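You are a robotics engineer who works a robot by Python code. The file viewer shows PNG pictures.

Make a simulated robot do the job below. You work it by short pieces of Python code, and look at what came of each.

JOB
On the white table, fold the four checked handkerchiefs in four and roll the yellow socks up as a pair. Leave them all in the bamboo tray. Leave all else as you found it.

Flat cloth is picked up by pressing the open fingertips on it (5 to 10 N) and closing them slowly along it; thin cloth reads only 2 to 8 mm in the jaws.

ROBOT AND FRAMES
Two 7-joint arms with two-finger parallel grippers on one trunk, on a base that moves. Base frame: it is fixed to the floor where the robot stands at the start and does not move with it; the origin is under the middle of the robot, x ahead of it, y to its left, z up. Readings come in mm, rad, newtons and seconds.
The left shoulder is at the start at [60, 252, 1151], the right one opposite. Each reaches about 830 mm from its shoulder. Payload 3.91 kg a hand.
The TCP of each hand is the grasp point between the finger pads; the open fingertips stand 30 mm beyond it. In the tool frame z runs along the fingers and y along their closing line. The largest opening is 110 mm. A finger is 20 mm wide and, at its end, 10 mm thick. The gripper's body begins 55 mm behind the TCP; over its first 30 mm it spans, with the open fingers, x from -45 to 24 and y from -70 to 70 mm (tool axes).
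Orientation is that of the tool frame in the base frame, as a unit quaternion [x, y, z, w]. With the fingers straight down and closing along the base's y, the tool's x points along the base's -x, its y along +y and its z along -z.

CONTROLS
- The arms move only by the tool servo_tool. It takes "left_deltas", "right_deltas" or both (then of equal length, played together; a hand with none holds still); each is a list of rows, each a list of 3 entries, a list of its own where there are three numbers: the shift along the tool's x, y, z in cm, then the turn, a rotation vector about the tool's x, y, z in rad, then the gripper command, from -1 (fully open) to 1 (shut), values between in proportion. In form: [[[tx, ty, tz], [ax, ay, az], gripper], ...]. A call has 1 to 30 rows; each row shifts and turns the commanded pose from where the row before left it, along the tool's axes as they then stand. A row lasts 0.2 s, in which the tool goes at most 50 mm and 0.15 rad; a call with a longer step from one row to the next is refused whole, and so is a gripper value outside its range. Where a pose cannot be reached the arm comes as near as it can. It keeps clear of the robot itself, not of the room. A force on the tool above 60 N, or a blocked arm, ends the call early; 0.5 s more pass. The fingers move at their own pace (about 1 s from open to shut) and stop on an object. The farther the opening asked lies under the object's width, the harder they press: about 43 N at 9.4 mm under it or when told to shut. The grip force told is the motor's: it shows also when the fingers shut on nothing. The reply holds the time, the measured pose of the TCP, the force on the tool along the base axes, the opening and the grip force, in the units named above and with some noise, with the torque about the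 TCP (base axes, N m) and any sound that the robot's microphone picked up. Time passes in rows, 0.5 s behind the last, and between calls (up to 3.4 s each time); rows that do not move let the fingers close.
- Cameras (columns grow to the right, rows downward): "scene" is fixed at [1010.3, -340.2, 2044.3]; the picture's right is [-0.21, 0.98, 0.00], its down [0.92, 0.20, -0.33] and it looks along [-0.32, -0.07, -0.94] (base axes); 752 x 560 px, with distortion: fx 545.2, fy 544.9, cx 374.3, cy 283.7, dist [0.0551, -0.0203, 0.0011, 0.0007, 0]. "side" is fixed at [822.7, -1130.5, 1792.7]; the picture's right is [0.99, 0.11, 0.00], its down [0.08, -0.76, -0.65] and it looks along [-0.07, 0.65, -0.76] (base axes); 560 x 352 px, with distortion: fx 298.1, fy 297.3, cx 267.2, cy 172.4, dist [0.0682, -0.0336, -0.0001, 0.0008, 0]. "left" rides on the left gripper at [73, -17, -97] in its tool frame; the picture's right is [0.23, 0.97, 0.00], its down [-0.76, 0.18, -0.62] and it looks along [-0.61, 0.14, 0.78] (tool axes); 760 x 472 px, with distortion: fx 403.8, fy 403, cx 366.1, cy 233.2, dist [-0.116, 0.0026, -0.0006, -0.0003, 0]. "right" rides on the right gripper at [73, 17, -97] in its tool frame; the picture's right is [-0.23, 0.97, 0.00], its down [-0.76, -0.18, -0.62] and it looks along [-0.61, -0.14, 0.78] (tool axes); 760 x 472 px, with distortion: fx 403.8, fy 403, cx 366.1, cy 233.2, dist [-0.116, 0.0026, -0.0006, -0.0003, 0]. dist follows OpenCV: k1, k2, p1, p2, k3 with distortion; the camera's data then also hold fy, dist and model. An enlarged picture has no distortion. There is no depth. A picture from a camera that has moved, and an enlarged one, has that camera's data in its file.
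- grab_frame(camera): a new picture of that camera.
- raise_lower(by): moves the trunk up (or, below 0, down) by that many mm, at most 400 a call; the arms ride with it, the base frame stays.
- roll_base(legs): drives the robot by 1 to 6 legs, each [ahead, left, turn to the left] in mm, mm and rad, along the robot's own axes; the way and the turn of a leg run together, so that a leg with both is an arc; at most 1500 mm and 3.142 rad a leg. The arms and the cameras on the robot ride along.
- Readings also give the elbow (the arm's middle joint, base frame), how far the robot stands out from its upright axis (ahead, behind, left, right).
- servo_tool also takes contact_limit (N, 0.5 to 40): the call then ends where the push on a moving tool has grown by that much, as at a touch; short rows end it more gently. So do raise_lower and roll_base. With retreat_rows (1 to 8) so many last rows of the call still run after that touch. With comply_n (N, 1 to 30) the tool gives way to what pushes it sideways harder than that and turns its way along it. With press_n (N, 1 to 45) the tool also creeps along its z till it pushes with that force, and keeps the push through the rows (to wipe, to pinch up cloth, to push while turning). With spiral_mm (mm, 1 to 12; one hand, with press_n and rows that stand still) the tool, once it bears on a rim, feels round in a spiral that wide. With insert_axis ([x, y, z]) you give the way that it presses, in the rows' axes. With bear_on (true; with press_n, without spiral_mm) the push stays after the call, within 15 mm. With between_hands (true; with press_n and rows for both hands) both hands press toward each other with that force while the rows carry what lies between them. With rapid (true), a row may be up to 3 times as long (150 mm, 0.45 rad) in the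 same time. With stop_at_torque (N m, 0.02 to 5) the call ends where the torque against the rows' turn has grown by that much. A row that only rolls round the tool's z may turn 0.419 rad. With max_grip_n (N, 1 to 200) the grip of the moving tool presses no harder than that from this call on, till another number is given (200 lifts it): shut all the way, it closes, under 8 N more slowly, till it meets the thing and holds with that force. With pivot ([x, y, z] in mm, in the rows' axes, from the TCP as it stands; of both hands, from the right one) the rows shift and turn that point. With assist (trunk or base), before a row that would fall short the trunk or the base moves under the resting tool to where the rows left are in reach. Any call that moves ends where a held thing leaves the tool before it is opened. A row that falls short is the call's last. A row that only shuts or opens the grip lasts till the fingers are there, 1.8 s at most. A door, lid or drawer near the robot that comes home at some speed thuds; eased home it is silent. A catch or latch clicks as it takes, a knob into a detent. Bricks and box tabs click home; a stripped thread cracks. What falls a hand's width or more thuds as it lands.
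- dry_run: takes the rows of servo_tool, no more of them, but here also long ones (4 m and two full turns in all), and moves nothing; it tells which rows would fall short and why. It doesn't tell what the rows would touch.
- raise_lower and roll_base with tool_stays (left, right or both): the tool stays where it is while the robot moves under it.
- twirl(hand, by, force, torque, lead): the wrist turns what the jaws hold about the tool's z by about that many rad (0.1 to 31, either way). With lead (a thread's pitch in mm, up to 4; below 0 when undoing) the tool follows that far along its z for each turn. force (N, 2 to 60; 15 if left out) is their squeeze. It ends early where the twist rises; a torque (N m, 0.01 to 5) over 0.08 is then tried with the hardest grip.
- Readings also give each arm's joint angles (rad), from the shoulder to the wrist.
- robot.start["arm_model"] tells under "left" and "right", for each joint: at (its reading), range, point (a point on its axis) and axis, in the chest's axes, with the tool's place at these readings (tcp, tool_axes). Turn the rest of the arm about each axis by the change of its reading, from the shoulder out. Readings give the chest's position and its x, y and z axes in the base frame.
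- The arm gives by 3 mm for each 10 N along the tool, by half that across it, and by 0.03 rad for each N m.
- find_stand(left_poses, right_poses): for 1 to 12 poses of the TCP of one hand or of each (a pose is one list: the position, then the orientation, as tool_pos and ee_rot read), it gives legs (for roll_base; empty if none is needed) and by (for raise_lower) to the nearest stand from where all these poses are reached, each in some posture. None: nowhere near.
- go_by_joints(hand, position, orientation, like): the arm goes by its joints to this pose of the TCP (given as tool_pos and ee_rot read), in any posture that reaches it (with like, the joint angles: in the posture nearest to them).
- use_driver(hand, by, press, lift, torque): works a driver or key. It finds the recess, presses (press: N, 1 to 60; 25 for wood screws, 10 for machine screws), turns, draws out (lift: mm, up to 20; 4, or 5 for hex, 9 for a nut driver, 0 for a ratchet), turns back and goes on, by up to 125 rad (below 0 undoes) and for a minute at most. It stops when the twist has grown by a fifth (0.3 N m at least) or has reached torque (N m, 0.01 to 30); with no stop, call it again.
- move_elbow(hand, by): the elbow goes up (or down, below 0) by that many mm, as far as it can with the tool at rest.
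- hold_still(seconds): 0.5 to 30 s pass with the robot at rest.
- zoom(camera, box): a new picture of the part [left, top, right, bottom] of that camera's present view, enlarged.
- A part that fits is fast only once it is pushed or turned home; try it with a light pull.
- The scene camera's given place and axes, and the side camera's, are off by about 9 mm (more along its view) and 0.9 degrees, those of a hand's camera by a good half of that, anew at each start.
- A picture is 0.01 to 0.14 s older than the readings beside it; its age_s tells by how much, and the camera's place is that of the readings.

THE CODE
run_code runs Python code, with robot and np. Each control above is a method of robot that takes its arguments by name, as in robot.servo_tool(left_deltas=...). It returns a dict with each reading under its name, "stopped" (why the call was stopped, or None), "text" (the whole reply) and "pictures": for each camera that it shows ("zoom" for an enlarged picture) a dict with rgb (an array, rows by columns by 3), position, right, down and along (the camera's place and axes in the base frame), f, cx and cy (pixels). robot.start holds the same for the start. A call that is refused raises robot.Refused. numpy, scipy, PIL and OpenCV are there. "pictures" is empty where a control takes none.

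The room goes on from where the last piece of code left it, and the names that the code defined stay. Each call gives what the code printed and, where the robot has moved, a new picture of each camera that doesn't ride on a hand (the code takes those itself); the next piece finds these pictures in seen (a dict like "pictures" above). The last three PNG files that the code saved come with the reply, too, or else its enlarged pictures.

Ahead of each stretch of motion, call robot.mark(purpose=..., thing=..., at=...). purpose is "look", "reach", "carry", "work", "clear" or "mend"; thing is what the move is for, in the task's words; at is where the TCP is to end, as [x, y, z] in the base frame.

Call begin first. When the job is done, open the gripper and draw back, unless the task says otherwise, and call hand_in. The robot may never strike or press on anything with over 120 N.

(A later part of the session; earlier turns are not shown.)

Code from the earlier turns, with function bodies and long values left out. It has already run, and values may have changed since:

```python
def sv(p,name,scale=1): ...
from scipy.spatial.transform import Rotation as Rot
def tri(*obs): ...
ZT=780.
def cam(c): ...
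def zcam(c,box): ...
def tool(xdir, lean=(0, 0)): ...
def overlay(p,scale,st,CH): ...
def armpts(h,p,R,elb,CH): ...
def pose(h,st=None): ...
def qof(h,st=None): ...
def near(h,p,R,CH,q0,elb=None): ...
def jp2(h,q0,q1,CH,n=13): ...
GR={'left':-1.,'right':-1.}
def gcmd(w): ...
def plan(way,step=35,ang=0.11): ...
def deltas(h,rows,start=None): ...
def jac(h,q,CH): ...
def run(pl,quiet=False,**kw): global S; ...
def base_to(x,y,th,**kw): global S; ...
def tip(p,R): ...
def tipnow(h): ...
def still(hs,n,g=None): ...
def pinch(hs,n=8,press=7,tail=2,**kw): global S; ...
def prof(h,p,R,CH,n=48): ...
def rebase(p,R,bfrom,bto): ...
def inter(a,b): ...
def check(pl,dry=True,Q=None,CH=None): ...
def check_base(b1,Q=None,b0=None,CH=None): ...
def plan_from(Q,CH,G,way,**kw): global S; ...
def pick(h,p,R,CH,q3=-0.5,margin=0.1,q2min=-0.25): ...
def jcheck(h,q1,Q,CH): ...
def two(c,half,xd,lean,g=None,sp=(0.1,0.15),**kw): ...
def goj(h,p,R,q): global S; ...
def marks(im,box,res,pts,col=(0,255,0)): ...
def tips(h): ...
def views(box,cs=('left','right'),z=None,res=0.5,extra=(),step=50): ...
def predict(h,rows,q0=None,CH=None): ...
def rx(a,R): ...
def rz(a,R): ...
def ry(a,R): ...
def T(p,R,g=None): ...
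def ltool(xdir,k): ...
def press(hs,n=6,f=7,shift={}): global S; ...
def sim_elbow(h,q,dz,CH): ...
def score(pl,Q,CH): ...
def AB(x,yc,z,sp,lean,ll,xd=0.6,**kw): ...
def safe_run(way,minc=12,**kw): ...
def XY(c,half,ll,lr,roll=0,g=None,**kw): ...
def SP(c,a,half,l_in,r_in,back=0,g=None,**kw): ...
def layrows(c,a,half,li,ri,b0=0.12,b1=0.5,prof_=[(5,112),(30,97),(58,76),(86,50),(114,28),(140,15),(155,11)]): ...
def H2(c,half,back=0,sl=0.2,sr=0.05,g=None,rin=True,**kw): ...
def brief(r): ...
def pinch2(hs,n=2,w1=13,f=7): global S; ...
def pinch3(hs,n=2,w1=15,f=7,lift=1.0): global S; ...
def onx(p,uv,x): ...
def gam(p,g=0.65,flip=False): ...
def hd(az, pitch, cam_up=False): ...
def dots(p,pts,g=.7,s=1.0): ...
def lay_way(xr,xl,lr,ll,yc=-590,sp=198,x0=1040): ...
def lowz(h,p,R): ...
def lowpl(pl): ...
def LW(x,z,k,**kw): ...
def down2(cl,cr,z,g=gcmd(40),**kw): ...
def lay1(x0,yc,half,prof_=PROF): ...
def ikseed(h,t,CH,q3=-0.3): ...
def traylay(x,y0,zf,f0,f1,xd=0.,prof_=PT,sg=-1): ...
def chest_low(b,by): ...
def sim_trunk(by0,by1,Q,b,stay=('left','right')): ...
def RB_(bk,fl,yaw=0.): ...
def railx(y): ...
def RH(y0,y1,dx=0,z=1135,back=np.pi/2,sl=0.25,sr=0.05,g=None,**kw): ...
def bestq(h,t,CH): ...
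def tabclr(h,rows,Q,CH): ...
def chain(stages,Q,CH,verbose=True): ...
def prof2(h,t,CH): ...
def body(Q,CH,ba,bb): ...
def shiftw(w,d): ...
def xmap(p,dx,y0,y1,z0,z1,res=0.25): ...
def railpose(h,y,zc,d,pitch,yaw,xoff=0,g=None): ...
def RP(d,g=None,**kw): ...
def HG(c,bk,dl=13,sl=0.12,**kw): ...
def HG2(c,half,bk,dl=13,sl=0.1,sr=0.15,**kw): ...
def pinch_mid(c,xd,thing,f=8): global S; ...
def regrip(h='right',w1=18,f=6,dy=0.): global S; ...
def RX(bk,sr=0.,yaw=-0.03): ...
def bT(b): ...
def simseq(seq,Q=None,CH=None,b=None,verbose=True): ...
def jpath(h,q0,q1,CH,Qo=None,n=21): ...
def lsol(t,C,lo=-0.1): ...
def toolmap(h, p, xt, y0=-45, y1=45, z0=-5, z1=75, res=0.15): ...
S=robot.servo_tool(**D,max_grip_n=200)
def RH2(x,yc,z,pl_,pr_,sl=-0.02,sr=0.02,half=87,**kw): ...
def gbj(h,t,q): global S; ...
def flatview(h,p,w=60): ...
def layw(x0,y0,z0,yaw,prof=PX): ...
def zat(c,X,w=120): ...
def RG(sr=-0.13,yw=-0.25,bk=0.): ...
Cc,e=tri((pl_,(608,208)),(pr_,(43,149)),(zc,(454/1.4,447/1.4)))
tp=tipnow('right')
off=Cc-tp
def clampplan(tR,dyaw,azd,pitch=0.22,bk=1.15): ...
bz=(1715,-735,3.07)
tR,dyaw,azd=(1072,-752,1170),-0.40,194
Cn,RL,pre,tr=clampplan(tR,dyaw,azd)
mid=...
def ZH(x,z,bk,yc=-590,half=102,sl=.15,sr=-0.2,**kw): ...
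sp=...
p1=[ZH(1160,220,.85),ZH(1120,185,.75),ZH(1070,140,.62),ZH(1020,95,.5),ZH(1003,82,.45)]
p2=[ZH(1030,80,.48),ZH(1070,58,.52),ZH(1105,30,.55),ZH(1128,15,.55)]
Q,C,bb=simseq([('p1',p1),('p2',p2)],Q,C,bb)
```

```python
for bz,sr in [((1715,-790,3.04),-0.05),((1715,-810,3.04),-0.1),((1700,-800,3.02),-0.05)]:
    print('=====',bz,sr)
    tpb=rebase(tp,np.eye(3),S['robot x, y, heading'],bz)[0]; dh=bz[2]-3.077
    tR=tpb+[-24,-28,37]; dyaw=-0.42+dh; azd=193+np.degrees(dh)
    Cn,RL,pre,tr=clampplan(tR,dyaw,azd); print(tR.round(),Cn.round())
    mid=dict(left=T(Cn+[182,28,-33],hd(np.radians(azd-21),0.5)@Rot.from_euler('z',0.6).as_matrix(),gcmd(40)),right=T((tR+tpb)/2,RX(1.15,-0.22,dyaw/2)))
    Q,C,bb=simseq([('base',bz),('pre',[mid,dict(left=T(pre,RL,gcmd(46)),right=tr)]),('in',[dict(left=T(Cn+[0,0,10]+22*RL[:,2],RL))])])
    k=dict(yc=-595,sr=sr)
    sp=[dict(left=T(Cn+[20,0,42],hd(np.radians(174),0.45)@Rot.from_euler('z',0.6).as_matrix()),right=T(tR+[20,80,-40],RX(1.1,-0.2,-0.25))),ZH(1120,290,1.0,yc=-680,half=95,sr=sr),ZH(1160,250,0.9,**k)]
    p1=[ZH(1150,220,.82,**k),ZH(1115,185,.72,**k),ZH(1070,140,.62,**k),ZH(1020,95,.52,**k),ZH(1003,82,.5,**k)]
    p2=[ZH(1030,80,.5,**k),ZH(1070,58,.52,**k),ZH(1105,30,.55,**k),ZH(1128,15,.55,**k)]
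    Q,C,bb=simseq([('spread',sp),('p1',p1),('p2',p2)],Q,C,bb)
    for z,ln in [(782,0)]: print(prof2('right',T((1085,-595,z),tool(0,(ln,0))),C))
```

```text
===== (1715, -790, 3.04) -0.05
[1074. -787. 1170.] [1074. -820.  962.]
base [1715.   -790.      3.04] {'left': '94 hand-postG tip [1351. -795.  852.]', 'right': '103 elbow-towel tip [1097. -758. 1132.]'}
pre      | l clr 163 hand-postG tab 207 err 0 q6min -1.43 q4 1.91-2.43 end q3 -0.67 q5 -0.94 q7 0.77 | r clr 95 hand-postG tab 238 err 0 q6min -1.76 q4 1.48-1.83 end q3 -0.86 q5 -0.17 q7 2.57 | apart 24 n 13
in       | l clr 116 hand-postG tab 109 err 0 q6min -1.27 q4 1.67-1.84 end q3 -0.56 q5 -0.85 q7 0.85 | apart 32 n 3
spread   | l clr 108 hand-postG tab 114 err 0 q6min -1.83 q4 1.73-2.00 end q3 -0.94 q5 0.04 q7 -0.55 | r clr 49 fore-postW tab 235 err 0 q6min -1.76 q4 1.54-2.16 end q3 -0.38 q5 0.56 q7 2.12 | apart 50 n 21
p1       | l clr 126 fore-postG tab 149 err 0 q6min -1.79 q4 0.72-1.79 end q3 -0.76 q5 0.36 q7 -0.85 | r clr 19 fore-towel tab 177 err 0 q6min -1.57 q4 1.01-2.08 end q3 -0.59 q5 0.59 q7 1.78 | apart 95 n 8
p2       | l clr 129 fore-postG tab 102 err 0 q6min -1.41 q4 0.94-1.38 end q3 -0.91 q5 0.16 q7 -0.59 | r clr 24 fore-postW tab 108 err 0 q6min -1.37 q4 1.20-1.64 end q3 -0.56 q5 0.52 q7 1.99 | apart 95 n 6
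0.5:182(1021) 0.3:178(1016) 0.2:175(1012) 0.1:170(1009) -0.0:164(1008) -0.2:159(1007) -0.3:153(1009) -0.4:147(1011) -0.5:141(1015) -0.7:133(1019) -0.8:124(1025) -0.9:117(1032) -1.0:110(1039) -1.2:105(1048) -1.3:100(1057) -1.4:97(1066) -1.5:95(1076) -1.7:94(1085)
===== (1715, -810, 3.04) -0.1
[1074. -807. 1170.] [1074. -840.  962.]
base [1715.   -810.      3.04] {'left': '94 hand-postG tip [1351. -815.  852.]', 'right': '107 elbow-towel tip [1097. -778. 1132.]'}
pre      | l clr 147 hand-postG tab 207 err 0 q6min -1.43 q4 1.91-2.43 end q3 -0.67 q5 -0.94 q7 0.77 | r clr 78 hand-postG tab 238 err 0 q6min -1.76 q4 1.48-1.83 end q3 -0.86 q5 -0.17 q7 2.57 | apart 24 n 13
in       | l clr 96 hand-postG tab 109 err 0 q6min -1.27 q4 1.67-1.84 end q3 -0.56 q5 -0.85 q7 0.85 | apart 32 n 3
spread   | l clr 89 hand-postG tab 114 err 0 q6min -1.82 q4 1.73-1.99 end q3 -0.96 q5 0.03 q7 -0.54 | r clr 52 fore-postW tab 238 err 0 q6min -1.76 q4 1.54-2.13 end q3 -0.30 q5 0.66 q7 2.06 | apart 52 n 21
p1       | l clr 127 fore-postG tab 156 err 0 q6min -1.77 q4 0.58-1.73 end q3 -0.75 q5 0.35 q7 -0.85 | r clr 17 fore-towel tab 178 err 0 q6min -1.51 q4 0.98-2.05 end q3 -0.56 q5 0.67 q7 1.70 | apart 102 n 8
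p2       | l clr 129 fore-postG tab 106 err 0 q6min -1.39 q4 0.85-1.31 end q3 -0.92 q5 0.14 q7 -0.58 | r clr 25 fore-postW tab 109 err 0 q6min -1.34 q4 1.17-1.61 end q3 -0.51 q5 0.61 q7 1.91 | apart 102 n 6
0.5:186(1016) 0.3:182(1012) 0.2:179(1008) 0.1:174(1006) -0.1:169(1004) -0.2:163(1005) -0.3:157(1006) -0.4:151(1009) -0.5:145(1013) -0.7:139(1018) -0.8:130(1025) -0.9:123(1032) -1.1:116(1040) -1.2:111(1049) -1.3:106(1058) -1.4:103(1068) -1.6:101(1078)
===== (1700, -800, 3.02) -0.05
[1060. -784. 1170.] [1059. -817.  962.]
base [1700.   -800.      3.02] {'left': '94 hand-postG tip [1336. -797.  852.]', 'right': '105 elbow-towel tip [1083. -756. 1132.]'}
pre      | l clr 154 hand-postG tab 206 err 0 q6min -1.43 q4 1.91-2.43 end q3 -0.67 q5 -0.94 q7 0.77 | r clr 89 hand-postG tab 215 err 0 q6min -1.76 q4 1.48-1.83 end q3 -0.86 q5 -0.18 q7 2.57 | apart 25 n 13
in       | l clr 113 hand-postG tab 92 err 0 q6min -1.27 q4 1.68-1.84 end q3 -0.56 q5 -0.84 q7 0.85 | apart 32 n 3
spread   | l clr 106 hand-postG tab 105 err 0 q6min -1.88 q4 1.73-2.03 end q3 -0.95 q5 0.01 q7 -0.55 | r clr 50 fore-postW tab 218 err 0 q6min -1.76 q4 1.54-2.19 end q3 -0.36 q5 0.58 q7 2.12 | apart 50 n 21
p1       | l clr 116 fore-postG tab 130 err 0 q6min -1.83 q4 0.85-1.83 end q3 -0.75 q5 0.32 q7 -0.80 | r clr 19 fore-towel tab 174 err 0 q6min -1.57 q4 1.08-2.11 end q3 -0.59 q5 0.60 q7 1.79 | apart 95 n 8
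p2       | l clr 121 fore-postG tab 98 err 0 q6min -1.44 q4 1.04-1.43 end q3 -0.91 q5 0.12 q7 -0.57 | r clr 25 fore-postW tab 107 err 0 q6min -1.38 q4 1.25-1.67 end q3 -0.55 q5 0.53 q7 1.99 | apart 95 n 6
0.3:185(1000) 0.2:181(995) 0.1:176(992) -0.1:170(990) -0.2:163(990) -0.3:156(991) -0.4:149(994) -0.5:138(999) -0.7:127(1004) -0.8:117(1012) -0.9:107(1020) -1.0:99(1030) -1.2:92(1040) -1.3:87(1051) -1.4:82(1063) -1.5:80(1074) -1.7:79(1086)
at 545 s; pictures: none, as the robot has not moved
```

```python
robot.mark(purpose='carry',thing='grey checked handkerchief',at=[1095,-790,1182])
r=base_to(1710,-795,3.04)
bz=S['robot x, y, heading']; tpb=tipnow('right'); dh=bz[2]-3.077
tR=tpb+[-24,-26,37]; dyaw=-0.42+dh; azd=193+np.degrees(dh)
Cn,RL,pre,tr=clampplan(tR,dyaw,azd); print(tR.round(),Cn.round())
mid=dict(left=T(Cn+[182,28,-33],hd(np.radians(azd-21),0.5)@Rot.from_euler('z',0.6).as_matrix(),gcmd(40)),right=T((tR+tpb)/2,RX(1.15,-0.22,dyaw/2)))
way=[mid,dict(left=T(pre,RL,gcmd(46)),right=tr)]
pl=plan(way); check(pl)
robot.mark(purpose='reach',thing='grey checked handkerchief',at=[float(v) for v in Cn+[0,0,10]-8*RL[:,2]])
r=safe_run(way,minc=30)
pl_=cam('left'); sv(np.rot90(gam(pl_,.55),2).copy(),'a.png',1.3)
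zs=zat('side',Cn+[0,0,40],90); sv(gam(zs,.55),'b.png',2)
pr_=cam('right'); sv(gam(pr_,.55),'c.png')
```

```text
base [1708.2, -798.0, 3.043]
t 547.0 stopped: None {'stops so far': 1}
  left tip [1346.8 -799.6  852.8] F [-0.4, -0.1, -0.4] Mx_tool 0.02 w 30.0 g 0.0 elb [ 1645. -1107.   842.] q [ 0.28  0.26 -0.85  2.44 -0.35 -1.36 -0.37] clr 269 hand-postG
  right tip [1093.1 -764.5 1132.3] F [0.0, -0.5, 0.4] Mx_tool 0.00 w 1.9 g 42.7 elb [1385. -517. 1013.] q [ 1.43  0.05 -0.78  1.85  0.14 -1.54  2.33] clr 127 elbow-postW
[1069. -791. 1169.] [1069. -823.  962.]
left 13 rows; min clear 158 hand-postG @12; max err 0; end q [ 0.73 -0.14 -0.68  1.9  -0.94 -1.32  0.78] elb [1510. -965.  867.]
right 13 rows; min clear 91 hand-postG @12; max err 0; end q [ 1.62 -0.22 -0.86  1.49 -0.17 -1.76  2.57] elb [1364. -605. 1074.]
  arms apart 24 @12
dry: every row is in reach
clear/err {'left': (158, 0), 'right': (91, 0)}
t 550.5 stopped: None {'stops so far': 1}
  left tip [1127.  -812.7  985.6] F [-0.2, 0.0, 0.0] Mx_tool -0.00 w 47.0 g 0.0 elb [1521. -955.  866.] q [ 0.7  -0.18 -0.64  1.9  -0.96 -1.28  0.75] clr 158 hand-postG
  right tip [1069.7 -790.  1169.4] F [0.0, -0.5, 0.2] Mx_tool -0.03 w 1.9 g 42.8 elb [1366. -606. 1072.] q [ 1.61 -0.22 -0.85  1.49 -0.18 -1.76  2.56] clr 91 hand-postG
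at 552 s; pictures: scene, side, a.png, b.png, c.png
```

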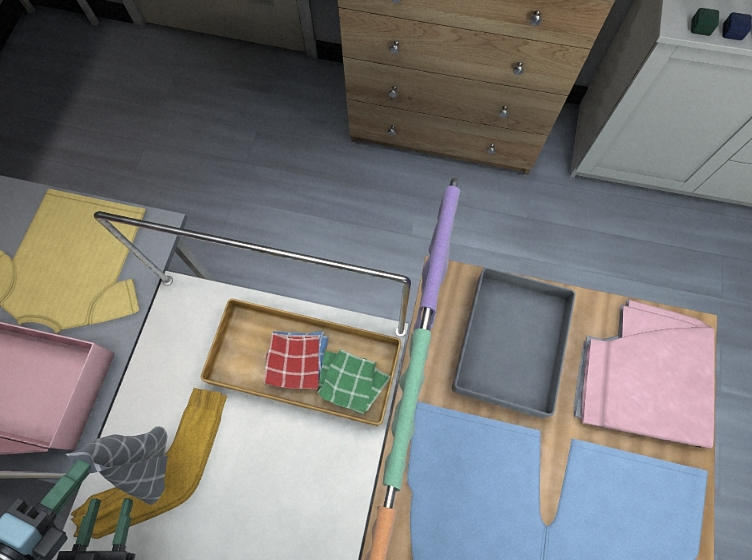

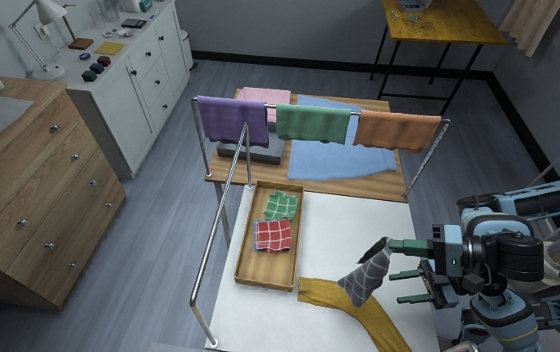

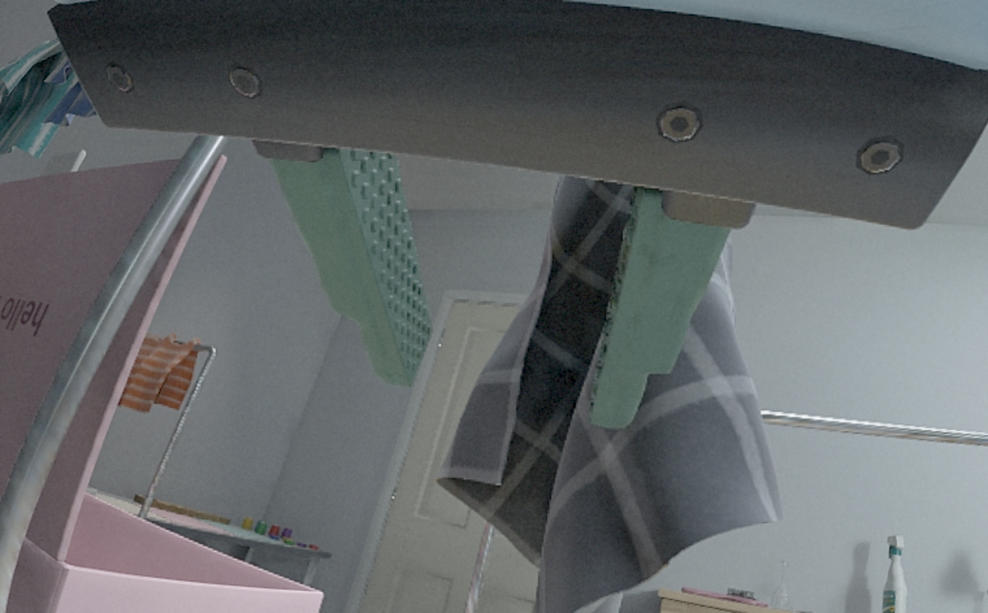

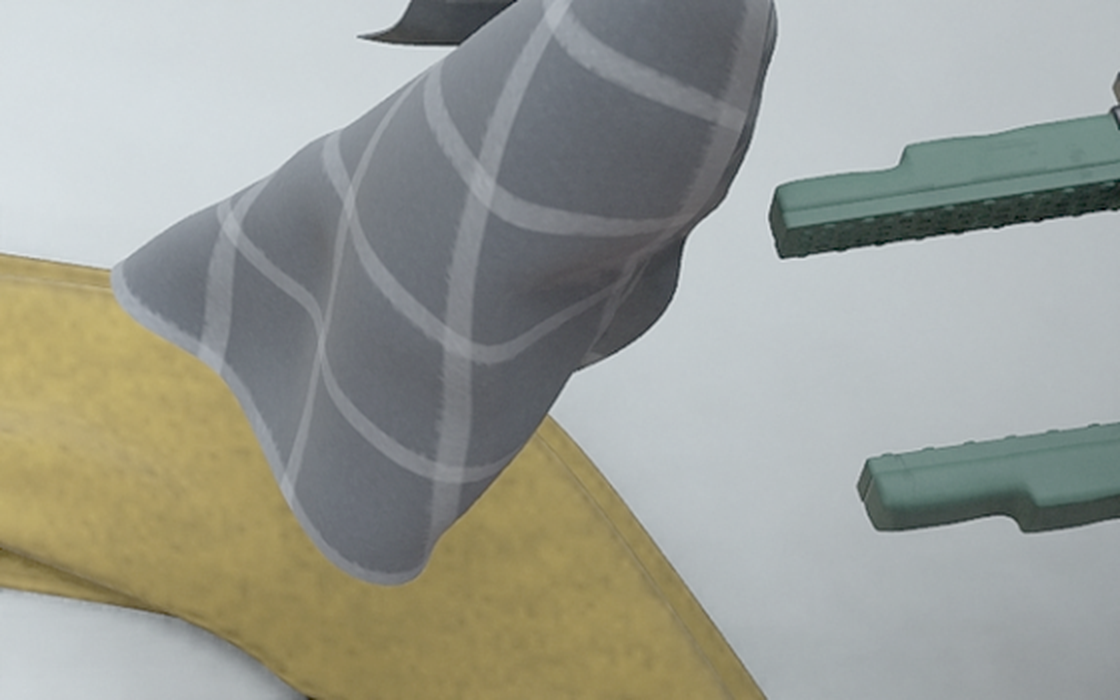

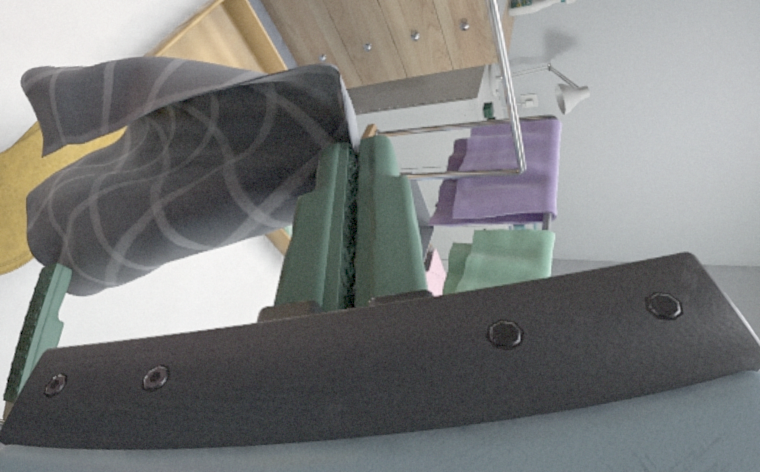

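```python
zl=zcam('left',(280,50,470,170)); zr=zcam('right',(0,50,170,190)); zc=zcam('scene',(60,415,190,520))
sv(np.rot90(gam(zl,.5),2).copy(),'a.png',1.2); sv(gam(zr,.5),'b.png',1.2)
Cc,e=tri((pl_,(374.4,98.7)),(pr_,(43,156))); print('C',Cc.round(1),e)
Ee,e=tri((pl_,(759-440/1.3,471-481/1.3)),(pr_,(21,78))); print('E',Ee.round(1),e)
p,R=pose('left'); print('in tool',(R.T@(Cc-p)).round(1),(R.T@(Ee-p)).round(1))
fing=[Cc+[0,0,10]+d*R[:,2]+s*R[:,1] for d in (-60,-30,0,22) for s in (-18,-31,18)]
sv(dots(zc,[Cc,Ee]+fing,s=1.4),'c.png')
```

```text
C [1070.9 -824.7  963.6] [0.2, 0.2]
E [1042.6 -862.1  963.1] [2.1, 2.1]
in tool [ 8.9  1.2 90.8] [  1.5  32.4 124.9]
at 552 s; pictures: a.png, b.png, c.png
```

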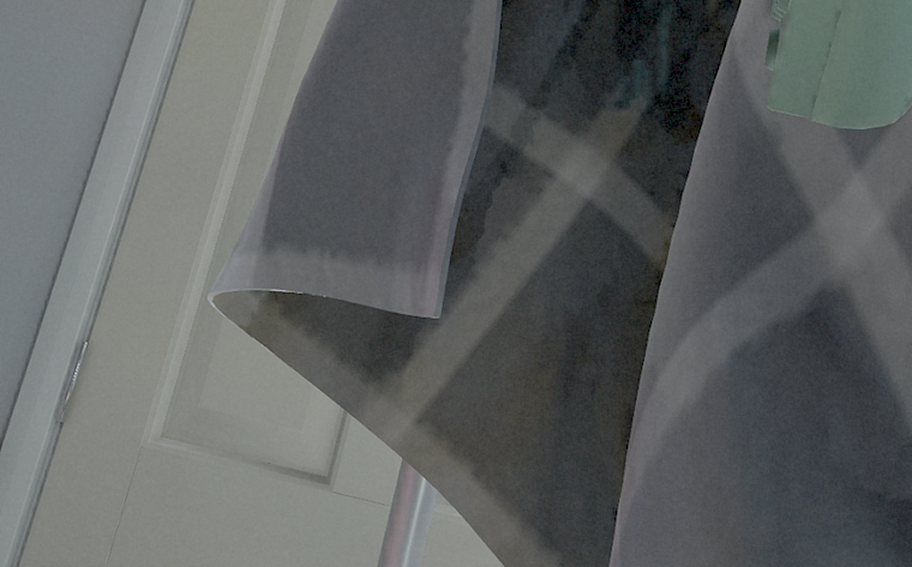

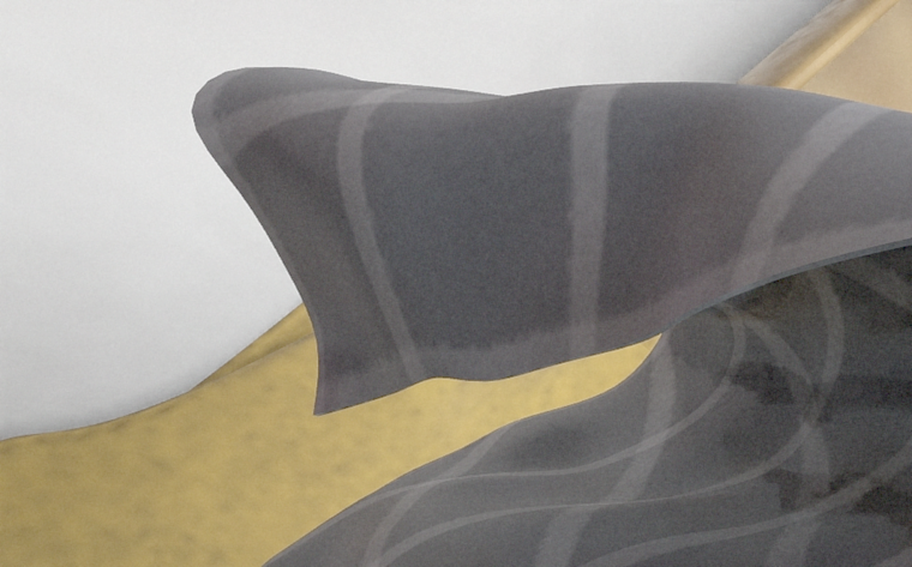

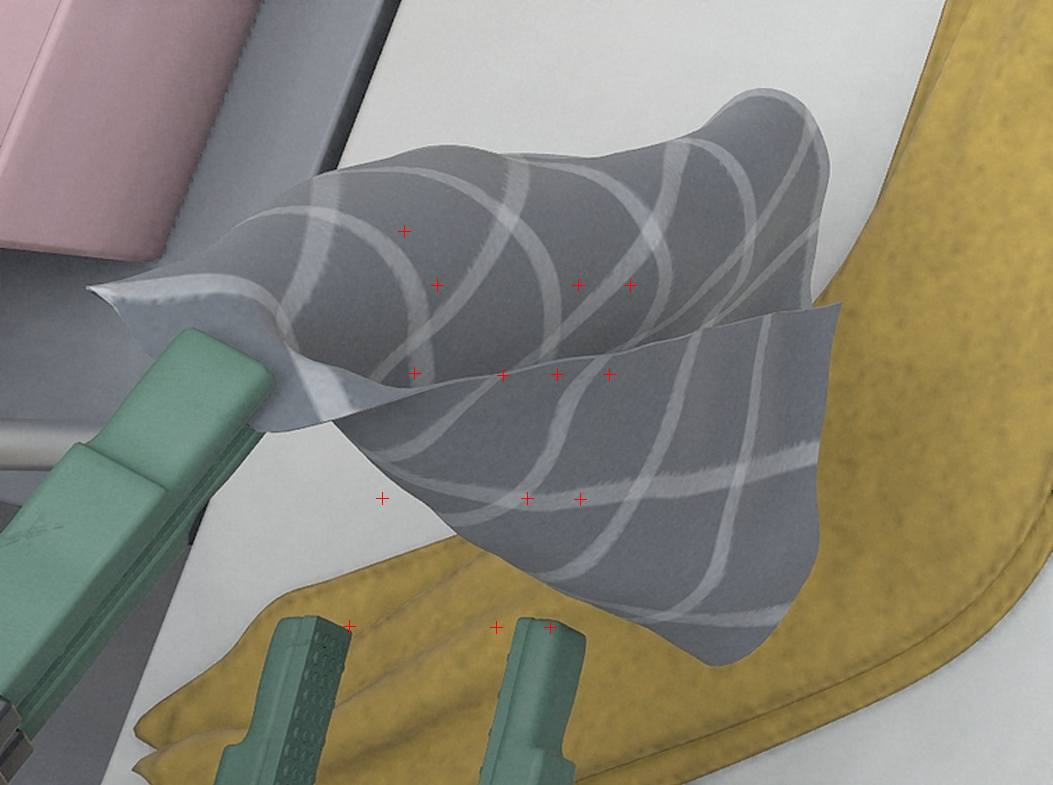

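```python
p,R=pose('left')
tgt=Cc+R@np.array([-10,8,22.])
way=[dict(left=T(tgt-35*R[:,2],R,gcmd(34)),step=18),dict(left=T(tgt,R),step=12)]
pl=plan(way); check(pl)
r=safe_run(way,minc=30)
zl=zcam('left',(230,70,500,260)); sv(np.rot90(gam(zl,.5),2).copy(),'a.png',1.2)
zr=zcam('right',(0,50,200,240)); sv(gam(zr,.5),'b.png',1.2)
```

```text
left 6 rows; min clear 102 hand-postG @5; max err 0; end q [ 0.85 -0.11 -0.54  1.69 -0.84 -1.16  0.83] elb [1472. -975.  883.]
  arms apart 28 @0
dry: every row is in reach
clear/err {'left': (102, 0)}
t 554.2 stopped: None {'stops so far': 1}
  left tip [1049.3 -836.9  969. ] F [-0.3, 0.0, -0.1] Mx_tool -0.02 w 34.0 g 0.1 elb [1479. -966.  882.] q [ 0.83 -0.14 -0.51  1.69 -0.86 -1.13  0.8 ] clr 103 hand-postG
  right tip [1070.  -790.1 1169.2] F [0.2, -0.4, 0.2] Mx_tool -0.04 w 1.9 g 42.4 elb [1366. -606. 1072.] q [ 1.61 -0.22 -0.85  1.49 -0.18 -1.76  2.56] clr 92 hand-postG
at 555 s; pictures: scene, side, a.png, b.png
```

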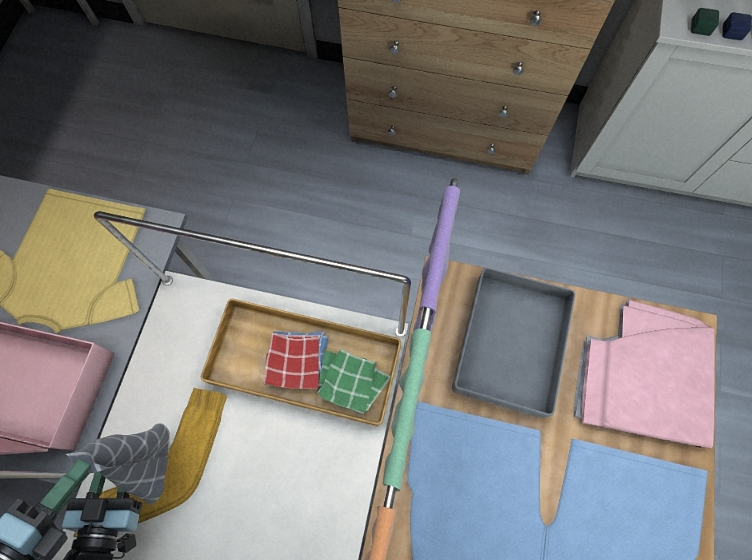

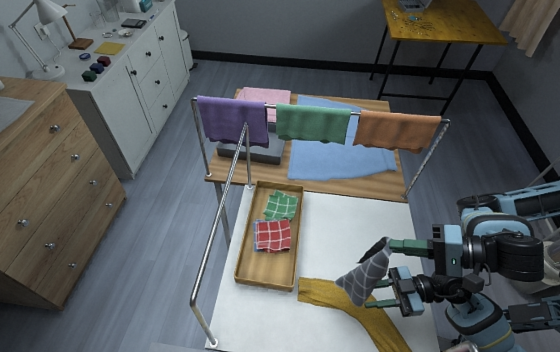

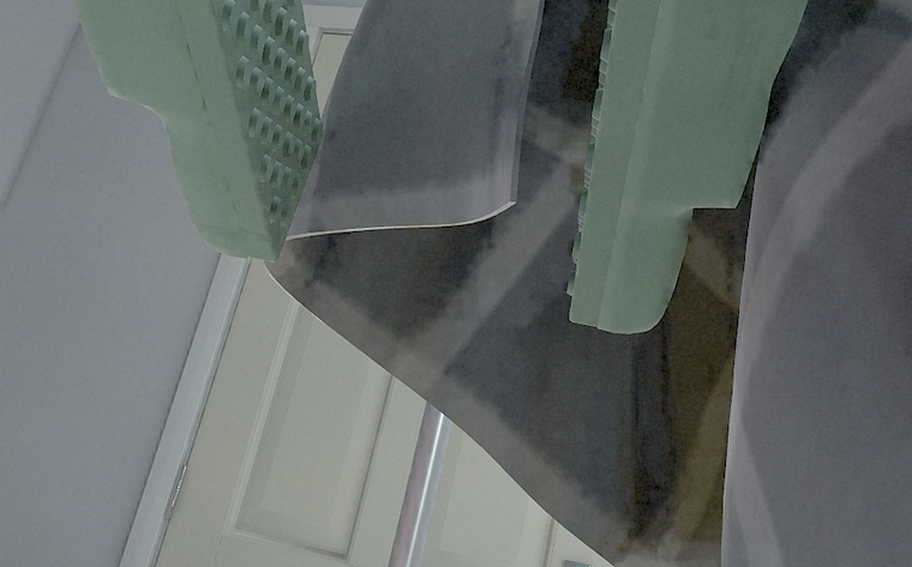

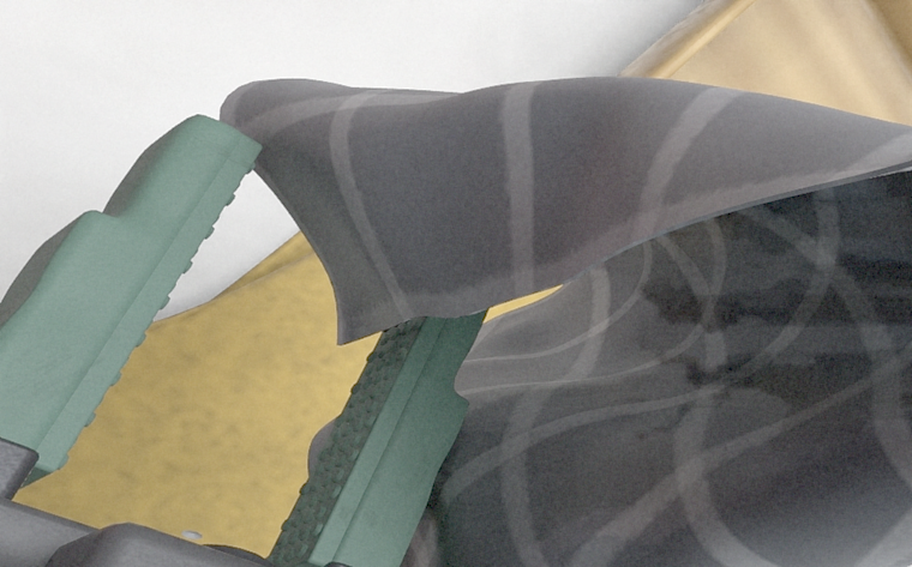

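```python
C2,e=tri((zl,(759-516/1.2,471-203/1.2)),(zr,(340/1.2,344/1.2))); p,R=pose('left'); ct=R.T@(C2-p); print(ct.round(1),e)
adj=np.array([np.clip(ct[0]-9,-6,6),-1.0,np.clip(ct[2]-8,-4,8)]); print(adj)
robot.mark(purpose='work',thing='grey checked handkerchief',at=[float(v) for v in p+R@adj])
rows=[[list(map(float,adj/10/2)),[0,0,0],gcmd(26)],[list(map(float,adj/10/2)),[0,0,0],gcmd(17)]]+[[[0,-0.03,0.02],[0,0,0],g] for g in (gcmd(9),1.,1.,1.)]
S=robot.servo_tool(left_deltas=rows); GR['left']=1.; brief(S)
zl=zcam('left',(230,70,500,260)); sv(np.rot90(gam(zl,.5),2).copy(),'a.png',1.2)
zr=zcam('right',(0,50,200,240)); sv(gam(zr,.5),'b.png',1.2)
```

```text
[  9.5 -10.5   7.4] [0.5, 0.5]
[ 0.48 -1.   -0.58]
t 566.4 stopped: None {'stops so far': 1}
  left tip [1049.  -835.1  967.6] F [-0.5, 0.1, -0.1] Mx_tool -0.01 w 1.9 g 12.1 elb [1479. -965.  882.] q [ 0.83 -0.15 -0.51  1.68 -0.87 -1.13  0.8 ] clr 105 hand-postG
  right tip [1069.9 -790.1 1169.1] F [0.1, -0.5, 0.3] Mx_tool -0.02 w 1.9 g 43.0 elb [1366. -606. 1072.] q [ 1.61 -0.22 -0.85  1.49 -0.18 -1.76  2.56] clr 91 hand-postG
at 566 s; pictures: scene, side, a.png, b.png
```

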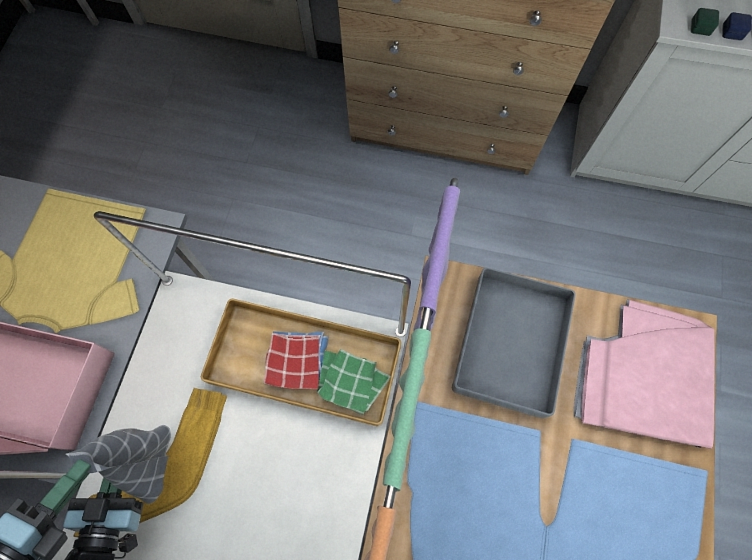

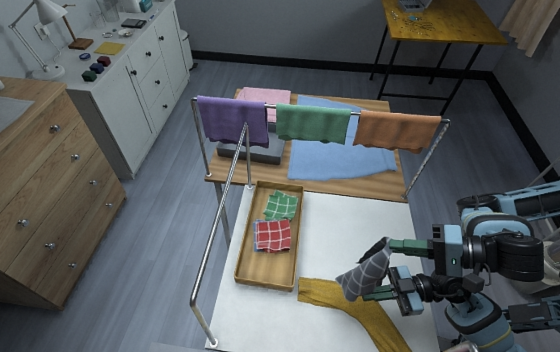

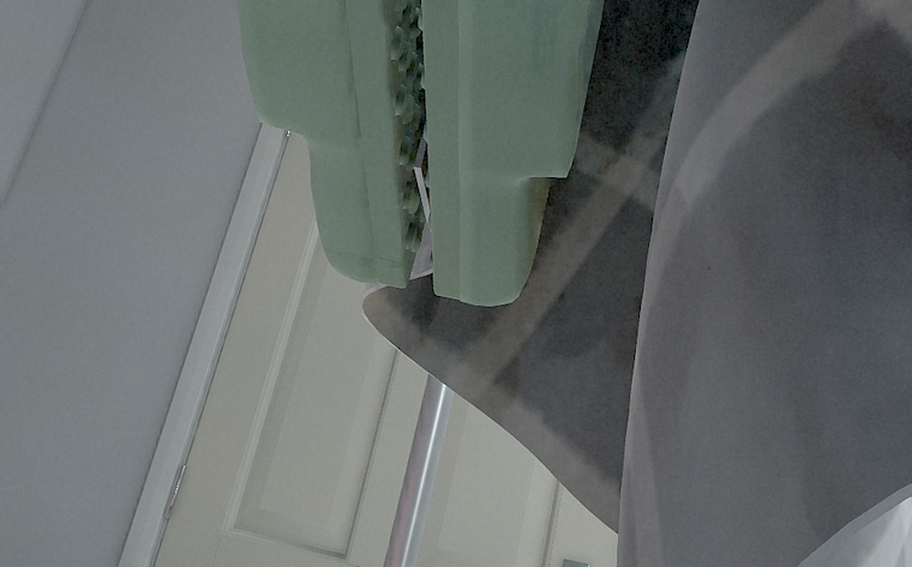

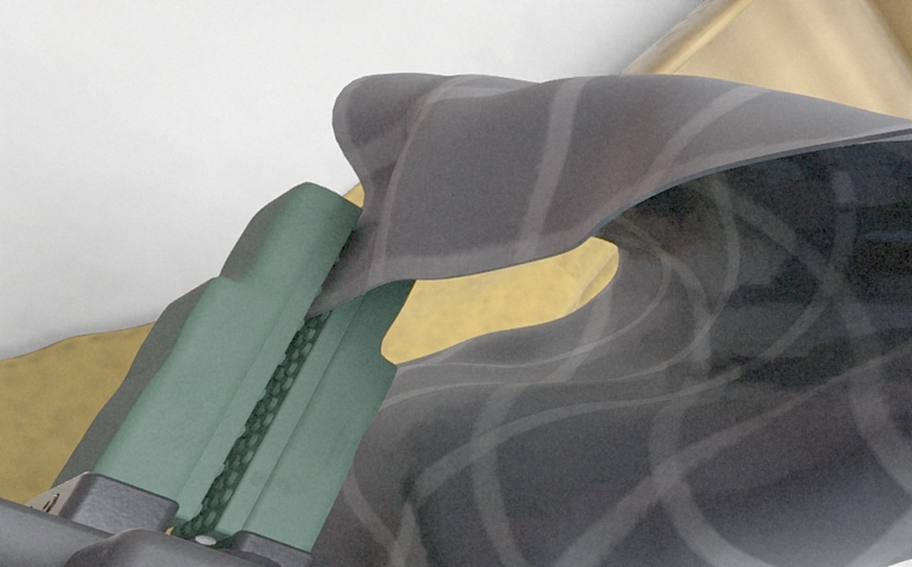

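```python
g=robot.grab_frame(camera='left'); print({k:g[k] for k in g if 'grip' in k or k=='time_s'})
print((tipnow('right')-tipnow('left')).round(),np.linalg.norm(tipnow('right')-tipnow('left')).round())
k=dict(yc=-600,sr=-0.03)
Lt=tipnow('left'); Rt=tipnow('right')
sp=[dict(left=T(Lt+[25,12,28],hd(np.radians(176),0.38)@Rot.from_euler('z',0.5).as_matrix()),right=T(Rt+[10,80,-42],RX(1.1,-0.2,-0.27))),
    dict(left=T((1100,-790,1030),hd(np.radians(172),0.5)@Rot.from_euler('z',1.1).as_matrix()),right=T((1100,-620,1085),RX(1.03,-0.12,-0.1))),
    ZH(1140,270,0.92,yc=-625,half=96,sr=-0.03)]
pl=plan(sp); check(pl)
print([round(float(np.linalg.norm((a[0]+22*a[1][:,2])-(b_[0]+22*b_[1][:,2])))) for a,b_ in zip(pl['left'],pl['right'])])
```

```text
{}
[ 21.  45. 201.] 207.0
left 16 rows; min clear 101 hand-postG @3; max err 0; end q [ 1.33 -0.02 -0.86  1.87  0.03 -1.83 -0.65] elb [1357. -987.  984.]
right 16 rows; min clear 60 fore-postW @15; max err 0; end q [ 1.15  0.52 -0.45  2.12  0.47 -1.64  2.15] elb [1476. -366.  971.]
  arms apart 58 @0
dry: every row is in reach
[199, 191, 185, 180, 176, 174, 171, 170, 170, 172, 175, 180, 181, 184, 188, 193]
at 566 s; pictures: scene, side
```

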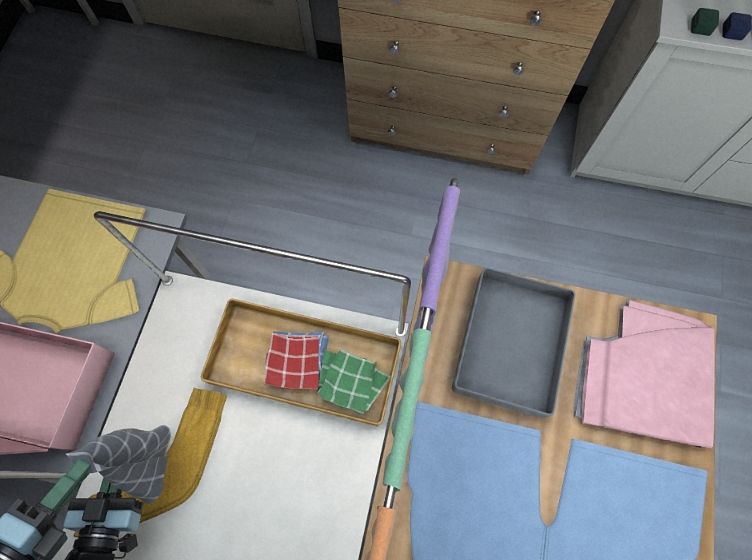

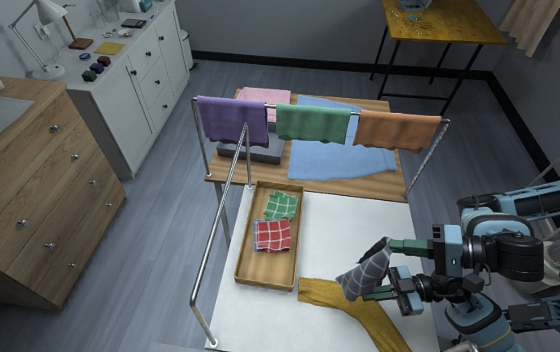

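```python
sp[-1]=ZH(1140,275,0.92,yc=-622,half=100,sr=-0.03)
robot.mark(purpose='work',thing='grey checked handkerchief',at=[float(v) for v in sp[-1]['right'][0]])
r=safe_run(sp,minc=30,max_grip_n=200)
zs=zcam('side',(330,190,440,300)); sv(gam(zs,.55),'a.png',1.8)
sv(np.vstack([gam(cam('left'),.55),gam(cam('right'),.55)]),'b.png')
zc=zcam('scene',(130,450,330,560)); sv(gam(zc,.55),'c.png',1.3)
```

```text
clear/err {'left': (101, 0), 'right': (56, 0)}
t 570.1 stopped: None {'stops so far': 1}
  left tip [1140.9 -721.6 1054.8] F [-0.4, 0.1, -0.2] Mx_tool 0.01 w 1.9 g 12.8 elb [1355. -988.  987.] q [ 1.34 -0.02 -0.86  1.88  0.04 -1.84 -0.64] clr 168 elbow-postG
  right tip [1140.5 -522.4 1055.9] F [0.3, -0.4, 0.4] Mx_tool -0.10 w 1.9 g 43.5 elb [1476. -360.  976.] q [ 1.16  0.54 -0.44  2.13  0.49 -1.65  2.15] clr 56 fore-postW
at 572 s; pictures: scene, side, a.png, b.png, c.png
```

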